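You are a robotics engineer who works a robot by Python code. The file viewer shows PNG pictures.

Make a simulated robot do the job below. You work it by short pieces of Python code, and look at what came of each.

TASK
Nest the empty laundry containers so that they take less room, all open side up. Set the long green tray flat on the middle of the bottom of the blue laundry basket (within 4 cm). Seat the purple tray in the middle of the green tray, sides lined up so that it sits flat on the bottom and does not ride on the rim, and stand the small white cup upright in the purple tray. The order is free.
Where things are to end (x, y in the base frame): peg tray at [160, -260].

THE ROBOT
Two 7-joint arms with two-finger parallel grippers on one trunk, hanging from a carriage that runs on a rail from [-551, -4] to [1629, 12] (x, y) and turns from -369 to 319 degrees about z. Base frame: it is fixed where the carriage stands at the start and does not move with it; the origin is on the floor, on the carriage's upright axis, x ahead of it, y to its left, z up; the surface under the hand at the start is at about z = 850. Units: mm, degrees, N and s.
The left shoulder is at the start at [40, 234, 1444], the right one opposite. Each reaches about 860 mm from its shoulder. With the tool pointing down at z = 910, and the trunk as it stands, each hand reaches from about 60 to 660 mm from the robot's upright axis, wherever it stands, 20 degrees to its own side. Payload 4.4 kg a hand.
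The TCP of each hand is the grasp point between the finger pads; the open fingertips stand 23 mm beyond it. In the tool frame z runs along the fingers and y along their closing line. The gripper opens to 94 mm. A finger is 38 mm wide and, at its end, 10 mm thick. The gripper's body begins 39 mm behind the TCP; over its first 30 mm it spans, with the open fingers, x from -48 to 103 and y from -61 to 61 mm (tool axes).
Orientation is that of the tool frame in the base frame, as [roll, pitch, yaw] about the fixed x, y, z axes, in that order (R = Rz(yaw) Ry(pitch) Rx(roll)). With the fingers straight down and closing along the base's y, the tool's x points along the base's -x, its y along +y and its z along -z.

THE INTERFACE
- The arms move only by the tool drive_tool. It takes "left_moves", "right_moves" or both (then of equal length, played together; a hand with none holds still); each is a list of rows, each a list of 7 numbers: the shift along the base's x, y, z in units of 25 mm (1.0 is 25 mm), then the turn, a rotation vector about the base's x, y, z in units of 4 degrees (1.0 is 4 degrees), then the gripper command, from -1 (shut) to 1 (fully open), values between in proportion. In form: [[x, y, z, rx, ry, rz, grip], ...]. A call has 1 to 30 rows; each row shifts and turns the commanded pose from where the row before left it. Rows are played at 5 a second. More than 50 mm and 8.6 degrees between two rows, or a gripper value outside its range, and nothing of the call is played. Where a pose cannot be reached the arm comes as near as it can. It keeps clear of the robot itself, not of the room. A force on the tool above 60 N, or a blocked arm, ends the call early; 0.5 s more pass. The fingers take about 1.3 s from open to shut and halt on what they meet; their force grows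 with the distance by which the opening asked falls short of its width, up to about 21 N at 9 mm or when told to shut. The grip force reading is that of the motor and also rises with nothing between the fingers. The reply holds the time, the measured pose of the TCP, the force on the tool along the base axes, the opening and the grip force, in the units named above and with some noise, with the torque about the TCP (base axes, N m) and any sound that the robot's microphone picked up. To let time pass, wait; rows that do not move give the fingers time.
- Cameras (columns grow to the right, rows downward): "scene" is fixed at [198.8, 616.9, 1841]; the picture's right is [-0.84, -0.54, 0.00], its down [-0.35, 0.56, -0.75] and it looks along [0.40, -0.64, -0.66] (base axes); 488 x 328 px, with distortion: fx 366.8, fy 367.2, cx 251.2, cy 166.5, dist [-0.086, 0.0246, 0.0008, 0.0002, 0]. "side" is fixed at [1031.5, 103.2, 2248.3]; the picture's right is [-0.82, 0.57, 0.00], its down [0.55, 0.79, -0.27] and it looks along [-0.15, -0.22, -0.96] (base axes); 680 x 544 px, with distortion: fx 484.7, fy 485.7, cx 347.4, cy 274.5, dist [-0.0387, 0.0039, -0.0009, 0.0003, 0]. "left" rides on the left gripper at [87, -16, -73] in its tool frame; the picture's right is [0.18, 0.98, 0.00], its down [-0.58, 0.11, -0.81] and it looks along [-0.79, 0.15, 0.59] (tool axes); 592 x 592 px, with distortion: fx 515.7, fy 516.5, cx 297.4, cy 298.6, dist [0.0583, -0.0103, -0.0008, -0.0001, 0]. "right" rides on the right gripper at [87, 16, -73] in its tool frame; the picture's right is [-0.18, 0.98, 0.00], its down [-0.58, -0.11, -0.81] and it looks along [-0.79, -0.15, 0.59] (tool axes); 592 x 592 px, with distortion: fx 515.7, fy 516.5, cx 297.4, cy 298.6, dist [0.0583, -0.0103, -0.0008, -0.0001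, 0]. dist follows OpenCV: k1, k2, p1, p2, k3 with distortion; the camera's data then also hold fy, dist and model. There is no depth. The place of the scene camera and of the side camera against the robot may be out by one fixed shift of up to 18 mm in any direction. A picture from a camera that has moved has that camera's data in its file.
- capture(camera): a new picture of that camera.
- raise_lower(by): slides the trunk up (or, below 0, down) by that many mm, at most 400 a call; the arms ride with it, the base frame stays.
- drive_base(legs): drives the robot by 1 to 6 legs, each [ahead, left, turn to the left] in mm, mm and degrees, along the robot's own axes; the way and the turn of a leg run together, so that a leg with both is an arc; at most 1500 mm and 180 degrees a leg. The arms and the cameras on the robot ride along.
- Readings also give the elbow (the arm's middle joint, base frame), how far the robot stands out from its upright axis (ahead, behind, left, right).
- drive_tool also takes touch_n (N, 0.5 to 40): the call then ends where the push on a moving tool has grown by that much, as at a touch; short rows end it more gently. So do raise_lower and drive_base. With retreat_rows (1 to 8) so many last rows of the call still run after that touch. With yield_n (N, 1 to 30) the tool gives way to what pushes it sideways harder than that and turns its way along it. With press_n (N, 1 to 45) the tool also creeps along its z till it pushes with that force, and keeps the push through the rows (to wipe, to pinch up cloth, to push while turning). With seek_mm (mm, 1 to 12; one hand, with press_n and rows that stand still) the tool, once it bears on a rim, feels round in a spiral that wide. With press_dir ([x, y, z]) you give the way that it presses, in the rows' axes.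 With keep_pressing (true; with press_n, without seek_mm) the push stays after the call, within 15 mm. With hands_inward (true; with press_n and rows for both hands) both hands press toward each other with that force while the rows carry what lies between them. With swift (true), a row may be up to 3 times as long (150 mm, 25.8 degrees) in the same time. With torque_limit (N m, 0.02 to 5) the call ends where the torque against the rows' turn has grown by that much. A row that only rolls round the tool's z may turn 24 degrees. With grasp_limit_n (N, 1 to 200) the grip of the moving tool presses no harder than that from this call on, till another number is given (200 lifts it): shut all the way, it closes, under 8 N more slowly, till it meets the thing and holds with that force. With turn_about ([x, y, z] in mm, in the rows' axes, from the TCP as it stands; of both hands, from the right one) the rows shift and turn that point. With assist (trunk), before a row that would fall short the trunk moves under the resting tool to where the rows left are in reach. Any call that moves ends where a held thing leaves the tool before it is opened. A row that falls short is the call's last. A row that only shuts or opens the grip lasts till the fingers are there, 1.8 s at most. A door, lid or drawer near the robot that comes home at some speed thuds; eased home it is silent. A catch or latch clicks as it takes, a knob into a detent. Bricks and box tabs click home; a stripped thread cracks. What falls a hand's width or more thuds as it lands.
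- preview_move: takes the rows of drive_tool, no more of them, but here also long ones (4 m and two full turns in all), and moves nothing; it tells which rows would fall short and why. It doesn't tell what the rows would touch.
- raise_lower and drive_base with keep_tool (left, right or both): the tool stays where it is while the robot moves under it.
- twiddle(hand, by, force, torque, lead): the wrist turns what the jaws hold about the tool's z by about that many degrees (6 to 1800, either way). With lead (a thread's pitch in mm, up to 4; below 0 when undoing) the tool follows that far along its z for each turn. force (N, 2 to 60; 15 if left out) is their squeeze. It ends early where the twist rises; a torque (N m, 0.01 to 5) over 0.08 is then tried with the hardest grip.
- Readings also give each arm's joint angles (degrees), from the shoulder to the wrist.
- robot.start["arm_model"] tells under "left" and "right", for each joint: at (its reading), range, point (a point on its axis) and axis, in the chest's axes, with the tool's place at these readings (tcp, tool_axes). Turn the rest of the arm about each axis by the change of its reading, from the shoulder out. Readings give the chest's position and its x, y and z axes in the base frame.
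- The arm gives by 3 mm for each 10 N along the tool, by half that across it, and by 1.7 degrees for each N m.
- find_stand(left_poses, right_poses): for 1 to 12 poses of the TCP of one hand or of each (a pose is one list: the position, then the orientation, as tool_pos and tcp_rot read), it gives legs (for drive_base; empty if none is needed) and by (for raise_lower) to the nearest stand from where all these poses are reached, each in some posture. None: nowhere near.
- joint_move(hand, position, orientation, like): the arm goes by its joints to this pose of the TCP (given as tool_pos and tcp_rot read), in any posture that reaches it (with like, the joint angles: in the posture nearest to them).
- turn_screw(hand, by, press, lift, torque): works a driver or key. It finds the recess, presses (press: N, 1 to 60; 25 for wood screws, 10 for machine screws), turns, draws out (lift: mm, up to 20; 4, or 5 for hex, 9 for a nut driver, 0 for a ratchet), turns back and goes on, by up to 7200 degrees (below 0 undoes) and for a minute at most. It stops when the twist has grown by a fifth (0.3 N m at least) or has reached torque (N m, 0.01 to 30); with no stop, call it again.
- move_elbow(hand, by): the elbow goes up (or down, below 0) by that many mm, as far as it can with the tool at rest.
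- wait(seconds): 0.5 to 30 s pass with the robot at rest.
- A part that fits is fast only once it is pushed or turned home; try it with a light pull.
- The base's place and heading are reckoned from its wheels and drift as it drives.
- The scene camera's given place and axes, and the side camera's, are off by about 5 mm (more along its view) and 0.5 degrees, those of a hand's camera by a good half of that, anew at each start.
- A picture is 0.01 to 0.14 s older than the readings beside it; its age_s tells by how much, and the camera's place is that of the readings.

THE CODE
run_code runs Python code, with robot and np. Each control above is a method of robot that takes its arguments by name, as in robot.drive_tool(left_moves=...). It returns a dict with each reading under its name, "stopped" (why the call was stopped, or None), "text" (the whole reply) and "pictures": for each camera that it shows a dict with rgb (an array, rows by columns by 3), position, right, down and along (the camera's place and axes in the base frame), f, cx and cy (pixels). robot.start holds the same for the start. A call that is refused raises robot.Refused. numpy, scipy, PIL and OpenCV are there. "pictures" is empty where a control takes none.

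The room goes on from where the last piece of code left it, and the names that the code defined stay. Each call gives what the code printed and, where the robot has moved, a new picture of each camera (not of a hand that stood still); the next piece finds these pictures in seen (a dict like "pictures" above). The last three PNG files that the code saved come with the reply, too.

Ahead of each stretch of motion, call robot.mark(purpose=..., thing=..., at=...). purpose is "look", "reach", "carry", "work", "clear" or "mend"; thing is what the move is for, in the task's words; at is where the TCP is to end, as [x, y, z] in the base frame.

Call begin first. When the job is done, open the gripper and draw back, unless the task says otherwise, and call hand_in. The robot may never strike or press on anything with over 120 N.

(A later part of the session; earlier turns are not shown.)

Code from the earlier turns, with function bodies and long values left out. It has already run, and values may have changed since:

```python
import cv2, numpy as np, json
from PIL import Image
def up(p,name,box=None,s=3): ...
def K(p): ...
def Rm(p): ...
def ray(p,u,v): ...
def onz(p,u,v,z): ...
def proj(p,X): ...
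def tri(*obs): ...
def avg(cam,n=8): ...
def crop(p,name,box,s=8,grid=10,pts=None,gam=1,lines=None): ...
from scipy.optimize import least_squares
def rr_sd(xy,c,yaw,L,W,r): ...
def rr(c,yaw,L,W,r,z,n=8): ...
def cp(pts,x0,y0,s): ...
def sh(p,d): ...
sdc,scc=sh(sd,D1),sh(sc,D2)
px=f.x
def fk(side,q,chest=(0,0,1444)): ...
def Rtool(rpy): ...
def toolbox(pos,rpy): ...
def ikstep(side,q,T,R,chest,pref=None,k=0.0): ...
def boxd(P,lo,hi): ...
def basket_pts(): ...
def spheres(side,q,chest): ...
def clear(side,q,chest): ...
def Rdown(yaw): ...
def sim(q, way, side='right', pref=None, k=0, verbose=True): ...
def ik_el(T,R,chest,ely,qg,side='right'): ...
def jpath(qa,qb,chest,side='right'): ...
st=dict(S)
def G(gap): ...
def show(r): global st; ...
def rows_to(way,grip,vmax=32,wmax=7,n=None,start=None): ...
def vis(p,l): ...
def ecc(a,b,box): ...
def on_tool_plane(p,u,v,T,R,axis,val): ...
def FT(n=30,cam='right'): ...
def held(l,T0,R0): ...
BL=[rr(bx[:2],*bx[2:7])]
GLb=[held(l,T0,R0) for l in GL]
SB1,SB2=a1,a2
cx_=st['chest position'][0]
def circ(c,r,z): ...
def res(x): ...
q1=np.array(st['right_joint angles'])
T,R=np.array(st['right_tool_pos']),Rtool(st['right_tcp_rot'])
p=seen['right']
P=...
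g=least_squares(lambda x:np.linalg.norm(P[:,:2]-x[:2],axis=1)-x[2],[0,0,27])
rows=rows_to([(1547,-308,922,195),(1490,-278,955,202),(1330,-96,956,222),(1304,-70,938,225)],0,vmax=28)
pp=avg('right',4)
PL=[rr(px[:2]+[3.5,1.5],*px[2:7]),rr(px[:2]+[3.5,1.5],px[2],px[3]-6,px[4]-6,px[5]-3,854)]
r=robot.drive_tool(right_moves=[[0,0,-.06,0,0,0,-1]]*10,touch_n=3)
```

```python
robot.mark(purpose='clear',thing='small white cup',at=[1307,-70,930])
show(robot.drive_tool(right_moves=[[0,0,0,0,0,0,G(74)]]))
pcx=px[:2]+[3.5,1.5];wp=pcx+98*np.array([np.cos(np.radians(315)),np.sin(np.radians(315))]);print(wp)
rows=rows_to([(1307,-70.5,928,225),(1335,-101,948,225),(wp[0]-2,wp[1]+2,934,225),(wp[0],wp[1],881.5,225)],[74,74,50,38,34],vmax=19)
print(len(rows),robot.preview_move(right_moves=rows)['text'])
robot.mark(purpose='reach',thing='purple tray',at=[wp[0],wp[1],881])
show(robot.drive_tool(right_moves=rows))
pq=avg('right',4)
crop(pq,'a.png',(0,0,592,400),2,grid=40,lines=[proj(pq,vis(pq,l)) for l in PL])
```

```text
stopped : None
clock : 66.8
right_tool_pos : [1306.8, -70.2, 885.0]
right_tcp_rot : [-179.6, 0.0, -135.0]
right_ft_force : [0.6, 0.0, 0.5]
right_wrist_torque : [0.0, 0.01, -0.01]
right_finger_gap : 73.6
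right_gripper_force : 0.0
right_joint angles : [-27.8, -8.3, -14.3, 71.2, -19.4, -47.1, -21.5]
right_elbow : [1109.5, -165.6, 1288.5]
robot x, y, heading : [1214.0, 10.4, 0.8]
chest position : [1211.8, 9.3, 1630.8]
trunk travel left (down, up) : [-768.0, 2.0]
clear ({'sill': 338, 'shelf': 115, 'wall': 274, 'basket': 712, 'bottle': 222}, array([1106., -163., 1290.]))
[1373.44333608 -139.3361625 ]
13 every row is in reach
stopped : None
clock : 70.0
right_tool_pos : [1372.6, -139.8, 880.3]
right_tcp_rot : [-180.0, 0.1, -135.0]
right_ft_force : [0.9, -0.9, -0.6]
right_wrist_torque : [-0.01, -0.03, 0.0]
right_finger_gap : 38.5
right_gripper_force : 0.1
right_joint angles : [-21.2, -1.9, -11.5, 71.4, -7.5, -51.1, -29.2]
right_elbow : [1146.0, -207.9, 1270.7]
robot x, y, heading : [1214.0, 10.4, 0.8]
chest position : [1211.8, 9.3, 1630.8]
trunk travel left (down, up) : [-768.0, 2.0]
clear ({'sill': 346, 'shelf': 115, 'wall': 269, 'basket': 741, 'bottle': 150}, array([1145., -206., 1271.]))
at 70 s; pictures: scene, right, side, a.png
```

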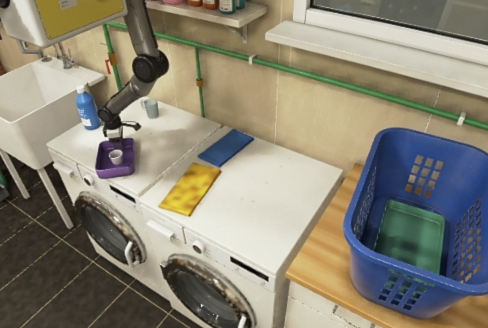

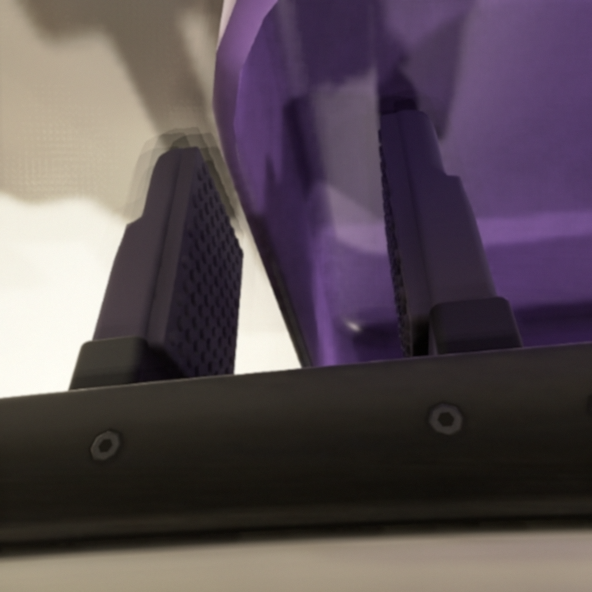

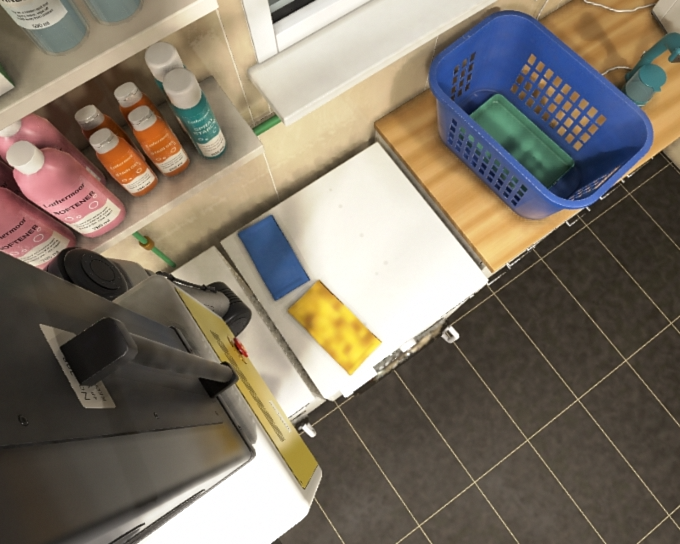

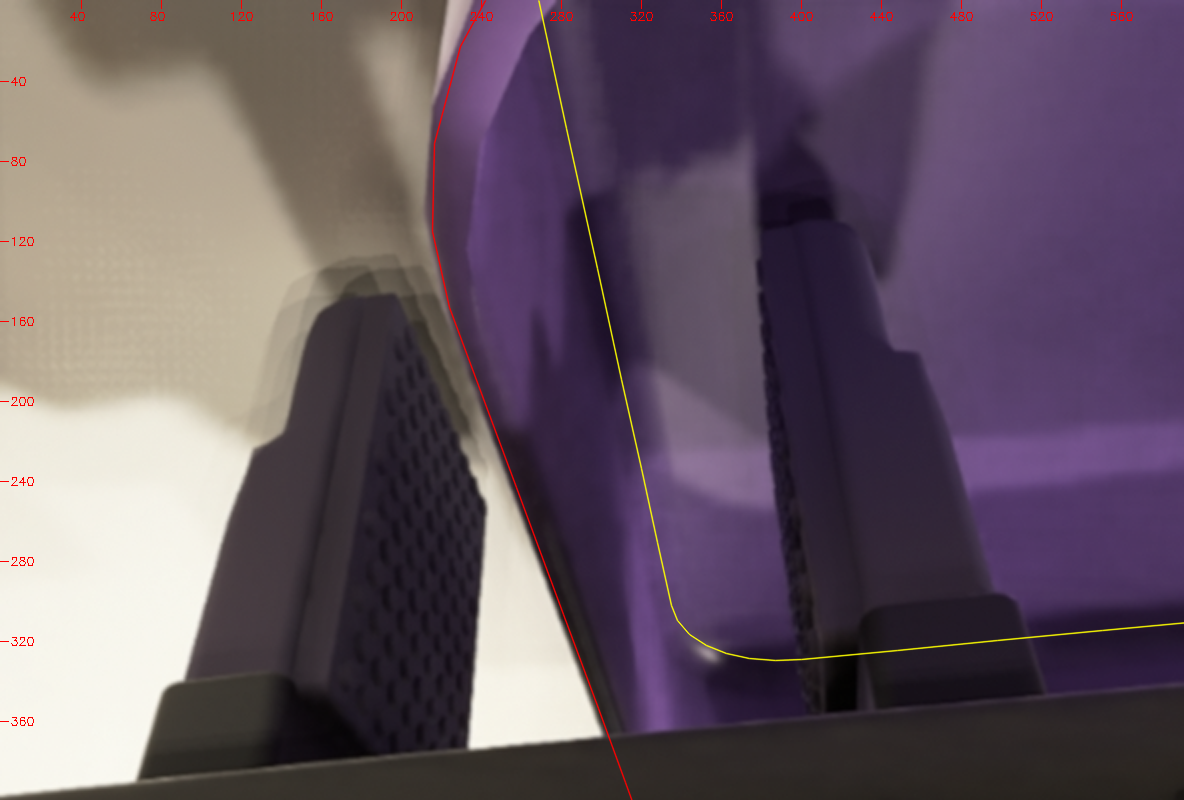

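```python
show(robot.drive_tool(right_moves=[[0,0,0,0,0,0,-1]]*2))
T2,R2=np.array(st['right_tool_pos']),Rtool(st['right_tcp_rot']);pr1=avg('right',3);sp1=avg('scene',6)
robot.mark(purpose='carry',thing='purple tray',at=[169,-355,897])
show(robot.drive_tool(right_moves=[[0,0,.1,0,0,0,-1],[0,0,.2,0,0,0,-1],[0,0,.3,0,0,0,-1],[0,0,.3,0,0,0,-1],[0,0,.15,0,0,0,-1]]))
pr2=avg('right',3);sp2=avg('scene',6)
PO=[rr(pcx,*px[2:7]),rr(pcx,*px[2:6],851)]
Image.fromarray(np.hstack([pr1['rgb'][:380,120:480],pr2['rgb'][:380,120:480]])).resize((1440,760)).save('a.png')
crop(sp2,'b.png',(80,110,160,190),10,lines=[proj(scc,held(l,T2,R2)-[3.5,1.5,0]) for l in PO])
```

```text
stopped : None
clock : 71.0
right_tool_pos : [1372.7, -139.9, 880.1]
right_tcp_rot : [-180.0, 0.1, -135.0]
right_ft_force : [1.0, 0.0, 0.1]
right_wrist_torque : [0.04, 0.03, 0.01]
right_finger_gap : 2.5
right_gripper_force : 20.8
right_joint angles : [-21.1, -1.9, -11.5, 71.3, -7.5, -51.0, -29.2]
right_elbow : [1148.2, -207.8, 1272.3]
robot x, y, heading : [1214.0, 10.4, 0.8]
chest position : [1211.8, 9.3, 1630.8]
trunk travel left (down, up) : [-768.0, 2.0]
clear ({'sill': 347, 'shelf': 115, 'wall': 269, 'basket': 741, 'bottle': 150}, array([1146., -206., 1271.]))
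stopped : None
clock : 72.7
right_tool_pos : [1373.4, -138.4, 906.4]
right_tcp_rot : [179.9, 0.1, -135.0]
right_ft_force : [-0.3, -0.4, -2.1]
right_wrist_torque : [-0.13, -0.07, 0.04]
right_finger_gap : 2.6
right_gripper_force : 21.8
right_joint angles : [-24.1, -1.5, -11.9, 79.1, -7.2, -55.9, -29.7]
right_elbow : [1130.7, -211.9, 1276.4]
robot x, y, heading : [1214.0, 10.4, 0.8]
chest position : [1211.7, 9.3, 1630.8]
trunk travel left (down, up) : [-768.0, 2.0]
clear ({'sill': 329, 'shelf': 115, 'wall': 266, 'basket': 724, 'bottle': 151}, array([1127., -209., 1277.]))
at 73 s; pictures: scene, right, side, a.png, b.png
```

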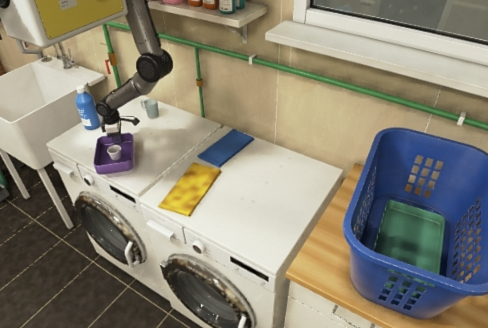

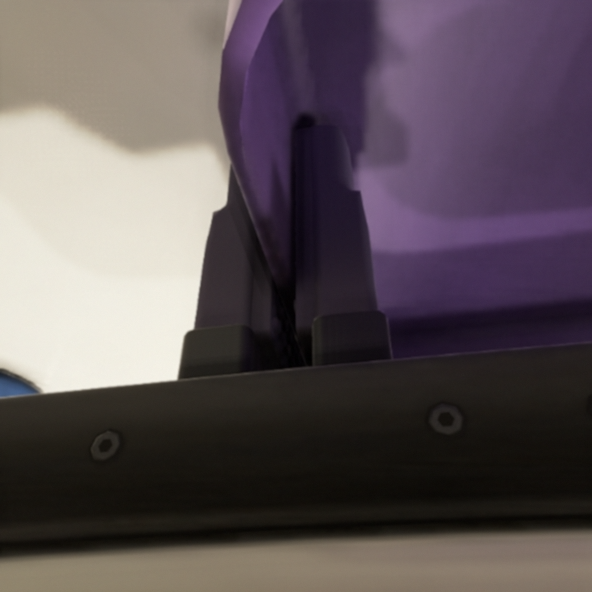

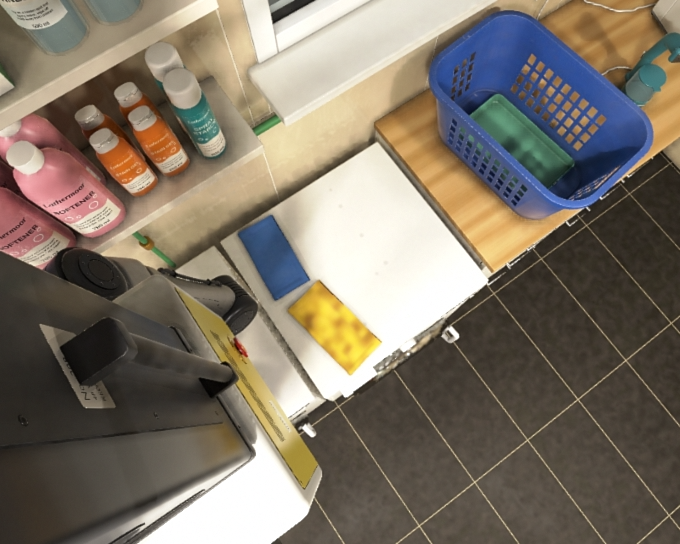

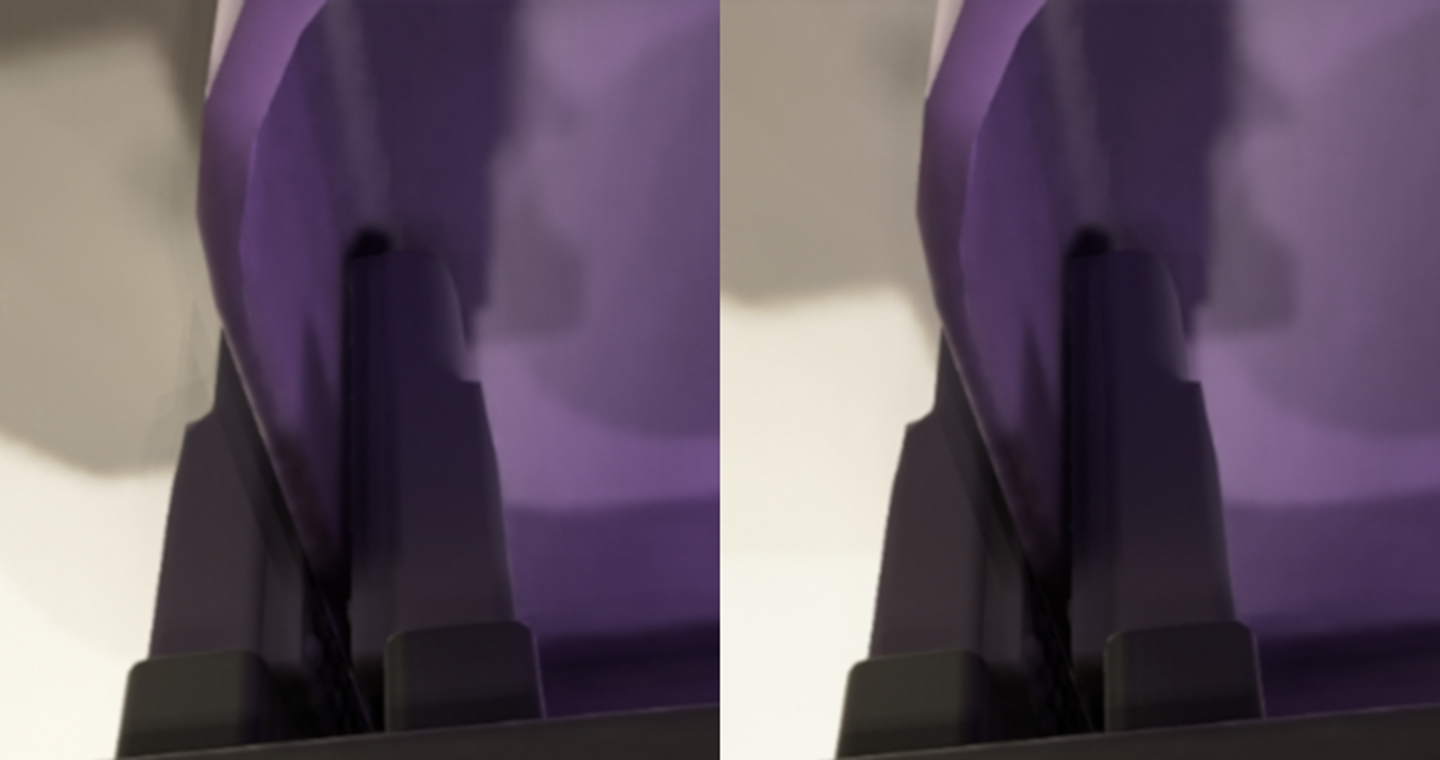

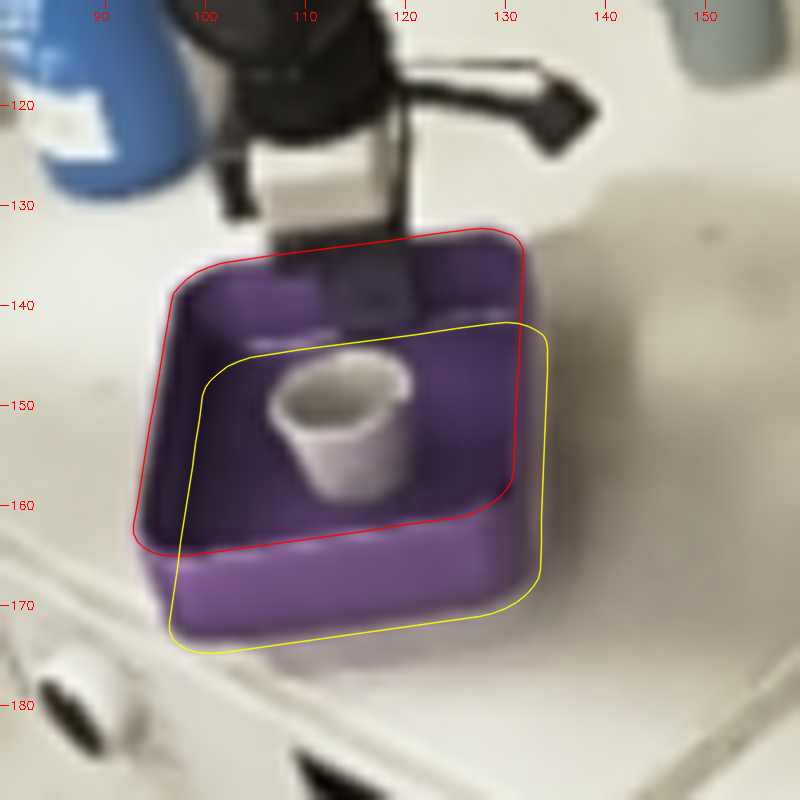

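```python
Gs=cp([(330,403),(400,414),(550,463),(598,490),(590,620),(574,750),(300,470),(258,610)],325,120,5)
crop(SB2,'a.png',(460,80,590,200),9,gam=.7,lines=[proj(sdc,GLb[0])])
crop(SB1,'b.png',(365,190,460,290),10,gam=.7,lines=[proj(scc,GLb[0])])
q1=np.array(st['right_joint angles'])
for reach in(130,200,270):
    print('reach',reach);x=cx_+40+reach;xb=169-40-reach
    q=sim(q1,[(1373,-138,906,225,cx_,1631),(1375,-160,990,218,cx_,1631),(x,-285,1186,187,cx_,1631),(169,-295,1186,186.5,xb,1631),(169,-350,1100,186.5,xb,1631),(169,-354,896,186.5,xb,1631)])
```

```text
reach 130
[1375 -160  990  218 1211 1631] el [1086. -215. 1294.] {'sill': 288, 'shelf': 106, 'wall': 260, 'basket': 688, 'bottle': 148} q [-31  -2 -10 100  -7 -70 -28] 
[1381 -285 1186  187 1211 1631] el [1063. -222. 1306.] {'sill': 255, 'shelf': 62, 'wall': 210, 'basket': 657, 'bottle': 150} q [ -35   -3   12  137    5 -103  -18] 
[ 169 -295 1186  186   -1 1631] el [-148. -227. 1305.] {'sill': 89, 'shelf': 58, 'wall': 200, 'basket': 89, 'bottle': 243} q [ -34   -2   14  137    6 -103  -18] 
[ 169 -350 1100  186   -1 1631] el [-141. -254. 1302.] {'sill': 67, 'shelf': 685, 'wall': 145, 'basket': 68, 'bottle': 1365} q [-33   1  19 120  12 -88 -23] 
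[ 169 -354  896  186   -1 1631] el [ -62. -261. 1270.] {'sill': 82, 'shelf': 691, 'wall': 141, 'basket': 14, 'bottle': 1354} q [-20   3  17  73  10 -55 -27] 
reach 200
[1375 -160  990  218 1211 1631] el [1086. -215. 1294.] {'sill': 288, 'shelf': 106, 'wall': 260, 'basket': 688, 'bottle': 148} q [-31  -2 -10 100  -7 -70 -28] 
[1451 -285 1186  187 1211 1631] el [1139. -223. 1273.] {'sill': 283, 'shelf': 62, 'wall': 210, 'basket': 683, 'bottle': 137} q [ -22   -3   12  131    2 -109  -18] 
[ 169 -295 1186  186  -71 1631] el [-142. -227. 1272.] {'sill': 89, 'shelf': 58, 'wall': 200, 'basket': 84, 'bottle': 198} q [ -22   -2   13  131    3 -109  -18] 
[ 169 -350 1100  186  -71 1631] el [-143. -254. 1273.] {'sill': 67, 'shelf': 685, 'wall': 145, 'basket': 68, 'bottle': 1365} q [-22   2  19 114   8 -93 -23] 
[ 169 -354  896  186  -71 1631] el [ -73. -263. 1259.] {'sill': 82, 'shelf': 691, 'wall': 141, 'basket': 5, 'bottle': 1355} q [-11   3  17  67   7 -58 -26] 
reach 270
[1375 -160  990  218 1211 1631] el [1086. -215. 1294.] {'sill': 288, 'shelf': 106, 'wall': 260, 'basket': 688, 'bottle': 148} q [-31  -2 -10 100  -7 -70 -28] 
[1521 -285 1186  187 1211 1631] el [1213. -225. 1257.] {'sill': 289, 'shelf': 62, 'wall': 210, 'basket': 689, 'bottle': 111} q [ -11   -2   11  122    0 -112  -18] 
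[ 169 -295 1186  186 -141 1631] el [-138. -230. 1257.] {'sill': 89, 'shelf': 58, 'wall': 200, 'basket': 71, 'bottle': 168} q [ -10   -2   12  122    1 -112  -18] 
[ 169 -350 1100  186 -141 1631] el [-144. -257. 1258.] {'sill': 67, 'shelf': 685, 'wall': 145, 'basket': 68, 'bottle': 1365} q [-11   2  17 106   5 -96 -23] 
[ 169 -354  896  186 -141 1631] el [ -75. -269. 1258.] {'sill': 82, 'shelf': 691, 'wall': 141, 'basket': 3, 'bottle': 1355} q [ -1   4  16  57   5 -58 -25]
at 73 s; pictures: a.png, b.png
```

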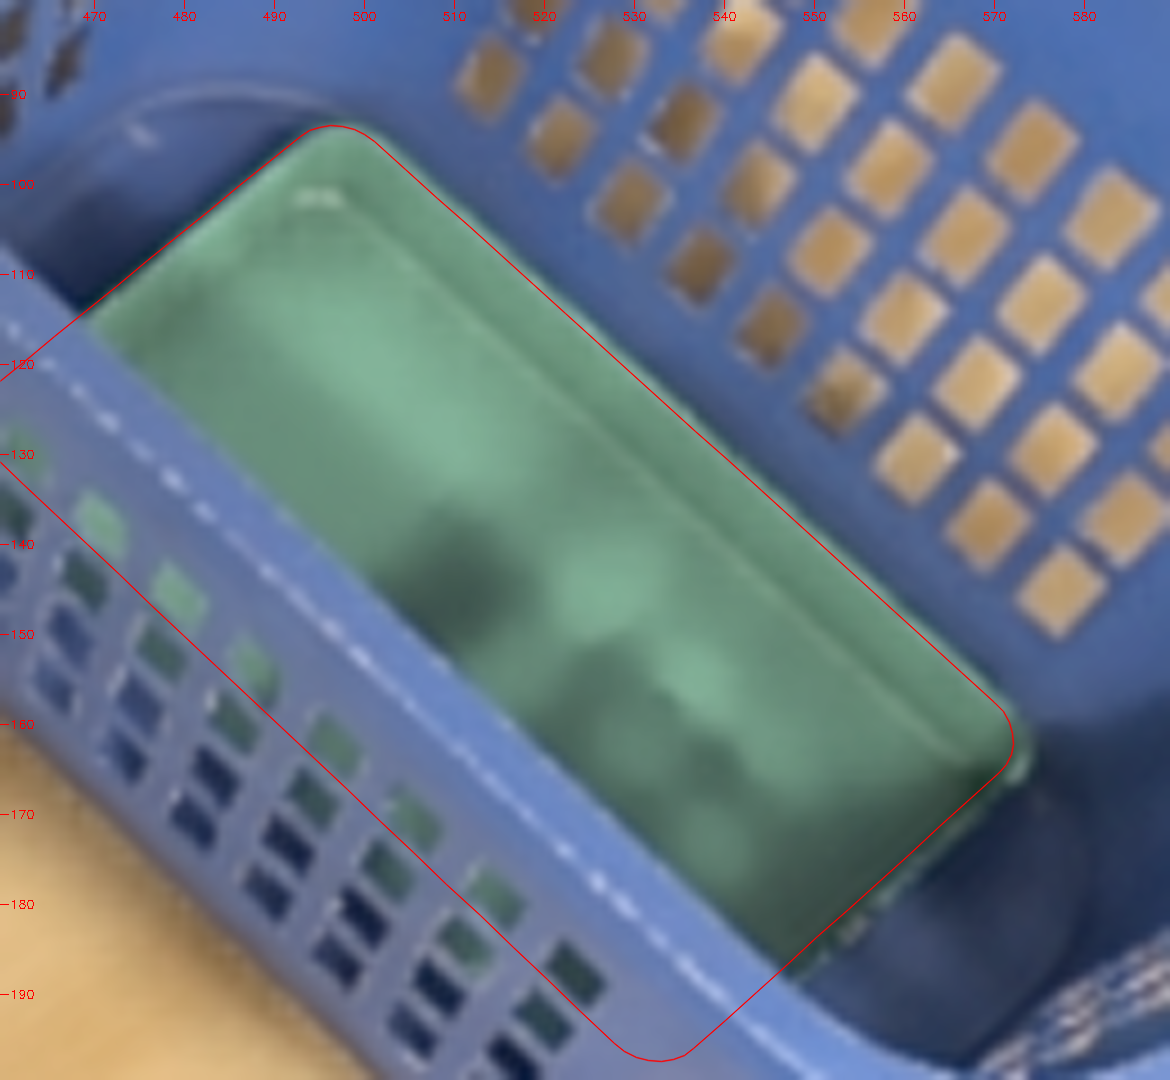

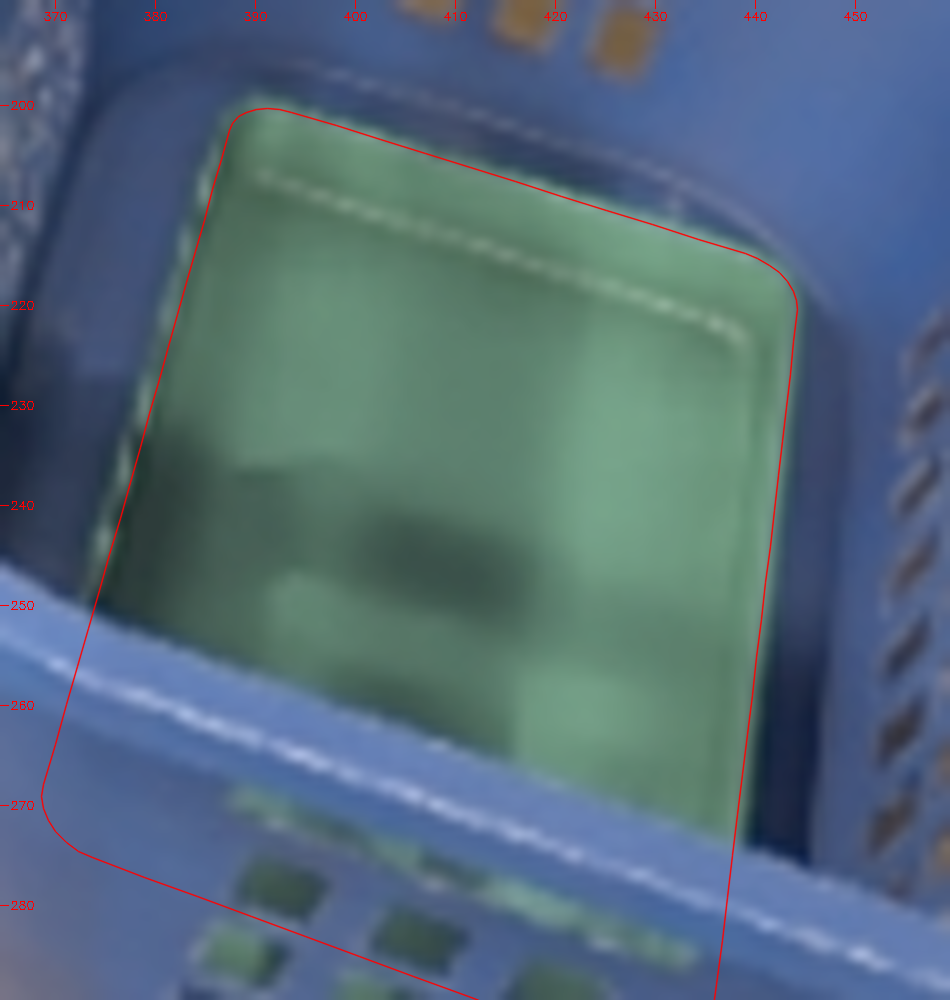

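```python
for reach,r2 in((140,70),(140,40),(160,80)):
    print('reach',reach,r2);x=cx_+40+reach;xb=169-40-r2;xt=xb+40+reach
    q=sim(q1,[(1373,-138,906,225,cx_,1631),(1375,-160,990,218,cx_,1631),(x,-285,1186,187,cx_,1631),(xt,-295,1186,186.5,xb,1631),(190,-345,1080,186.5,xb,1631),(169,-354,980,186.5,xb,1631),(169,-354,896,186.5,xb,1631)])
```

```text
reach 140 70
[1375 -160  990  218 1211 1631] el [1086. -215. 1294.] {'sill': 288, 'shelf': 106, 'wall': 260, 'basket': 688, 'bottle': 148} q [-31  -2 -10 100  -7 -70 -28] 
[1391 -285 1186  187 1211 1631] el [1074. -222. 1300.] {'sill': 260, 'shelf': 62, 'wall': 210, 'basket': 662, 'bottle': 149} q [ -33   -3   12  137    4 -104  -18] 
[ 239 -295 1186  186   59 1631] el [ -77. -227. 1299.] {'sill': 89, 'shelf': 58, 'wall': 200, 'basket': 89, 'bottle': 236} q [ -33   -2   14  136    6 -104  -18] 
[ 190 -345 1080  186   59 1631] el [-111. -243. 1320.] {'sill': 76, 'shelf': 623, 'wall': 150, 'basket': 80, 'bottle': 1307} q [-38   0  20 118  12 -82 -24] 
[ 169 -354  980  186   59 1631] el [ -92. -247. 1308.] {'sill': 101, 'shelf': 678, 'wall': 141, 'basket': 44, 'bottle': 1345} q [-35   0  19  98  12 -65 -27] 
[ 169 -354  896  186   59 1631] el [ -45. -255. 1285.] {'sill': 119, 'shelf': 723, 'wall': 141, 'basket': 26, 'bottle': 1354} q [-27   2  18  76  12 -51 -30] 
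reach 140 40
[1375 -160  990  218 1211 1631] el [1086. -215. 1294.] {'sill': 288, 'shelf': 106, 'wall': 260, 'basket': 688, 'bottle': 148} q [-31  -2 -10 100  -7 -70 -28] 
[1391 -285 1186  187 1211 1631] el [1074. -222. 1300.] {'sill': 260, 'shelf': 62, 'wall': 210, 'basket': 662, 'bottle': 149} q [ -33   -3   12  137    4 -104  -18] 
[ 269 -295 1186  186   89 1631] el [ -47. -227. 1299.] {'sill': 89, 'shelf': 58, 'wall': 200, 'basket': 89, 'bottle': 236} q [ -33   -2   14  136    6 -104  -18] 
[ 190 -345 1080  186   89 1631] el [-104. -239. 1337.] {'sill': 76, 'shelf': 598, 'wall': 150, 'basket': 80, 'bottle': 1281} q [-43  -1  20 119  13 -79 -25] 
[ 169 -354  980  186   89 1631] el [ -82. -244. 1320.] {'sill': 101, 'shelf': 678, 'wall': 142, 'basket': 44, 'bottle': 1345} q [-39   0  20  99  14 -62 -29] 
[ 169 -354  896  186   89 1631] el [ -34. -253. 1293.] {'sill': 119, 'shelf': 723, 'wall': 142, 'basket': 30, 'bottle': 1353} q [-30   1  19  77  14 -49 -31] 
reach 160 80
[1375 -160  990  218 1211 1631] el [1086. -215. 1294.] {'sill': 288, 'shelf': 106, 'wall': 260, 'basket': 688, 'bottle': 148} q [-31  -2 -10 100  -7 -70 -28] 
[1411 -285 1186  187 1211 1631] el [1096. -222. 1289.] {'sill': 270, 'shelf': 62, 'wall': 210, 'basket': 671, 'bottle': 146} q [ -29   -3   12  135    3 -106  -18] 
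[ 249 -295 1186  186   49 1631] el [ -65. -227. 1288.] {'sill': 89, 'shelf': 58, 'wall': 200, 'basket': 89, 'bottle': 222} q [ -29   -2   14  135    5 -106  -18] 
[ 190 -345 1080  186   49 1631] el [-112. -242. 1314.] {'sill': 76, 'shelf': 615, 'wall': 150, 'basket': 80, 'bottle': 1298} q [-37   0  20 118  11 -83 -24] 
[ 169 -354  980  186   49 1631] el [ -94. -246. 1303.] {'sill': 101, 'shelf': 678, 'wall': 141, 'basket': 44, 'bottle': 1345} q [-34   0  19  98  12 -66 -28] 
[ 169 -354  896  186   49 1631] el [ -48. -254. 1282.] {'sill': 122, 'shelf': 723, 'wall': 142, 'basket': 24, 'bottle': 1354} q [-26   1  18  76  12 -52 -30]
at 73 s; pictures: none, as the robot has not moved
```

```python
rows=rows_to([(1376,-160,990,219),(1398,-282,1188,187.3)],0,vmax=24)
print(len(rows),robot.preview_move(right_moves=rows)['text'])
robot.mark(purpose='carry',thing='purple tray',at=[169,-355,897])
show(robot.drive_tool(right_moves=rows))
pr3=avg('right',3);sp3=avg('scene',6)
Image.fromarray(np.hstack([pr1['rgb'][:380,120:480],pr3['rgb'][:380,120:480]])).resize((1440,760)).save('a.png')
crop(sp3,'b.png',(70,20,170,110),10,lines=[proj(scc,held(l,T2,R2)-[3.5,1.5,0]) for l in PO])
```

```text
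16 every row is in reach
stopped : None
clock : 76.3
right_tool_pos : [1396.3, -282.6, 1189.4]
right_tcp_rot : [-179.9, 0.0, -172.4]
right_ft_force : [0.5, 0.2, -0.5]
right_wrist_torque : [-0.1, -0.02, -0.03]
right_finger_gap : 2.6
right_gripper_force : 21.2
right_joint angles : [-32.3, -2.4, 14.0, 136.8, 5.4, -104.8, -18.4]
right_elbow : [1081.9, -218.9, 1296.8]
robot x, y, heading : [1214.0, 10.4, 0.8]
chest position : [1211.8, 9.4, 1631.2]
trunk travel left (down, up) : [-768.0, 2.0]
clear ({'sill': 272, 'shelf': 60, 'wall': 210, 'basket': 673, 'bottle': 227}, array([1077., -217., 1299.]))
at 76 s; pictures: scene, right, side, a.png, b.png
```

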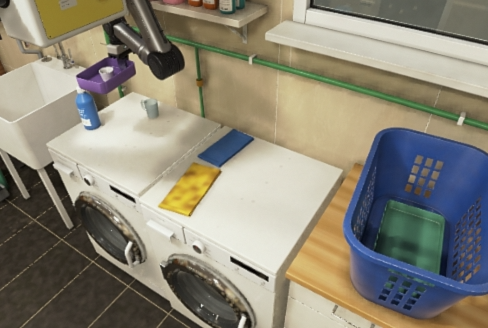

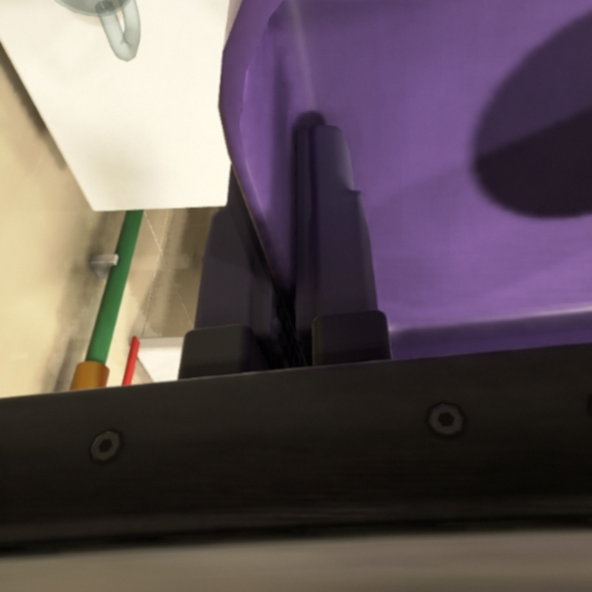

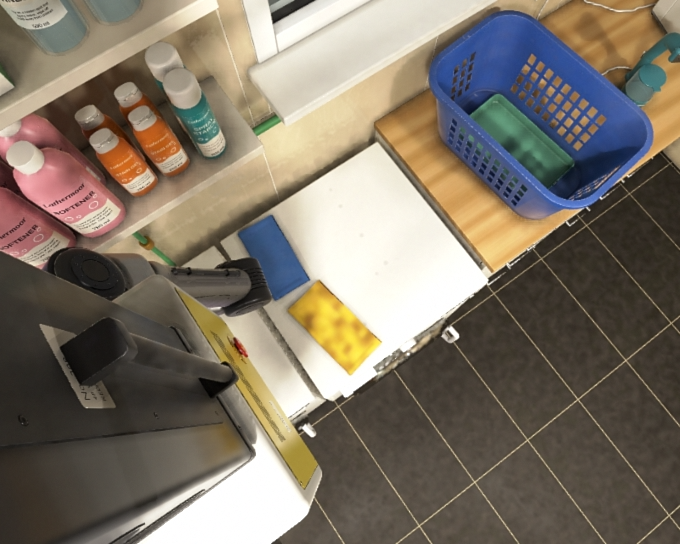

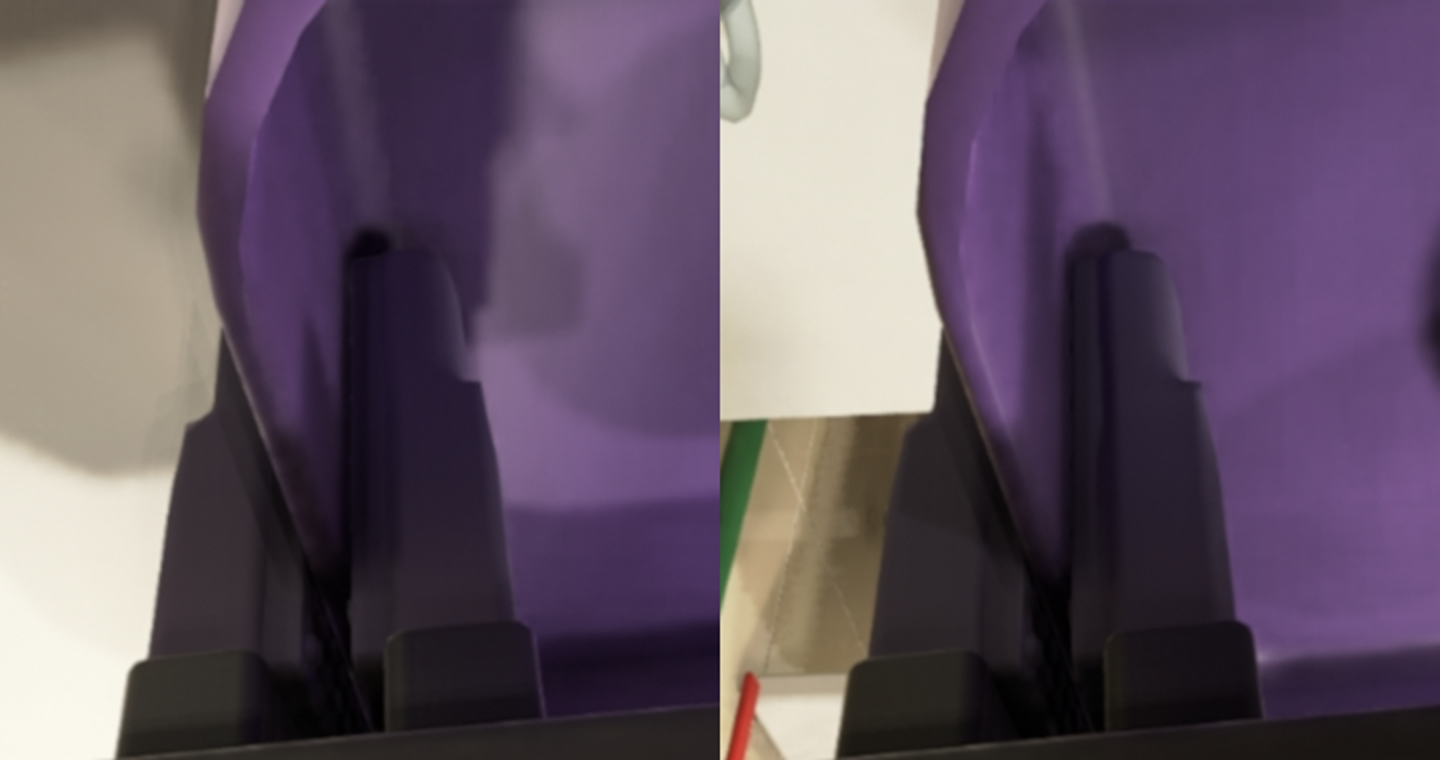

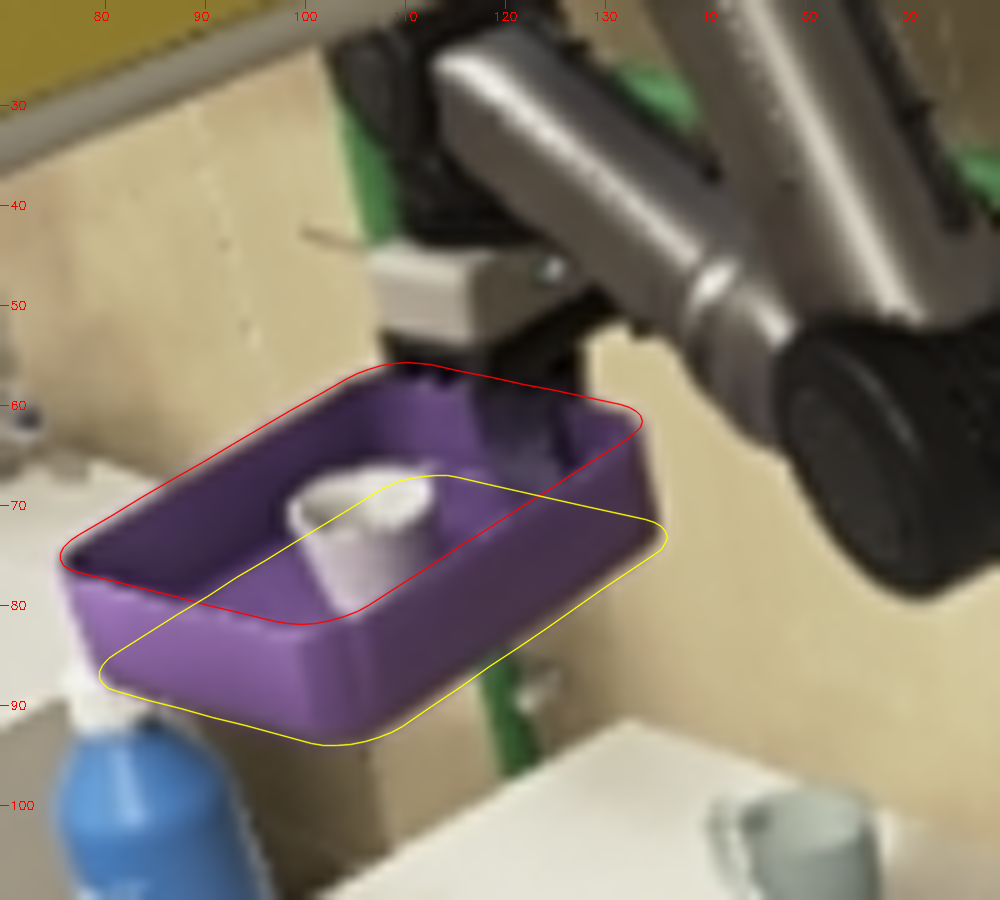

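```python
show(robot.drive_base(legs=[[-1138,0,0]]))
a1,a2=avg('scene',5),avg('side',5);pr4=avg('right',3)
crop(a1,'a.png',(330,90,488,300),5,grid=20,gam=.7,lines=[proj(scc,held(l,T2,R2)) for l in PO]+[proj(scc,GLb[0])])
crop(a2,'b.png',(420,0,680,230),5,grid=20,gam=.7,lines=[proj(sdc,held(l,T2,R2)) for l in PO]+[proj(sdc,GLb[0])])
crop(pr4,'c.png',(0,0,592,400),2,grid=40,lines=[proj(pr4,vis(pr4,BL[0]))])
```

```text
stopped : None
clock : 82.1
right_tool_pos : [254.1, -290.4, 1189.0]
right_tcp_rot : [-180.0, 0.2, -172.9]
right_ft_force : [0.3, 0.3, -0.9]
right_wrist_torque : [-0.1, -0.02, 0.01]
right_finger_gap : 2.6
right_gripper_force : 21.4
right_joint angles : [-32.4, -2.7, 14.2, 136.8, 5.6, -104.6, -18.2]
right_elbow : [-61.5, -225.3, 1298.8]
robot x, y, heading : [68.8, 3.7, 0.7]
chest position : [69.0, 0.2, 1631.2]
trunk travel left (down, up) : [-768.0, 2.0]
clear ({'sill': 89, 'shelf': 606, 'wall': 200, 'basket': 108, 'bottle': 1292}, array([ -66., -224., 1299.]))
at 82 s; pictures: scene, right, left, side, a.png, b.png, c.png
```

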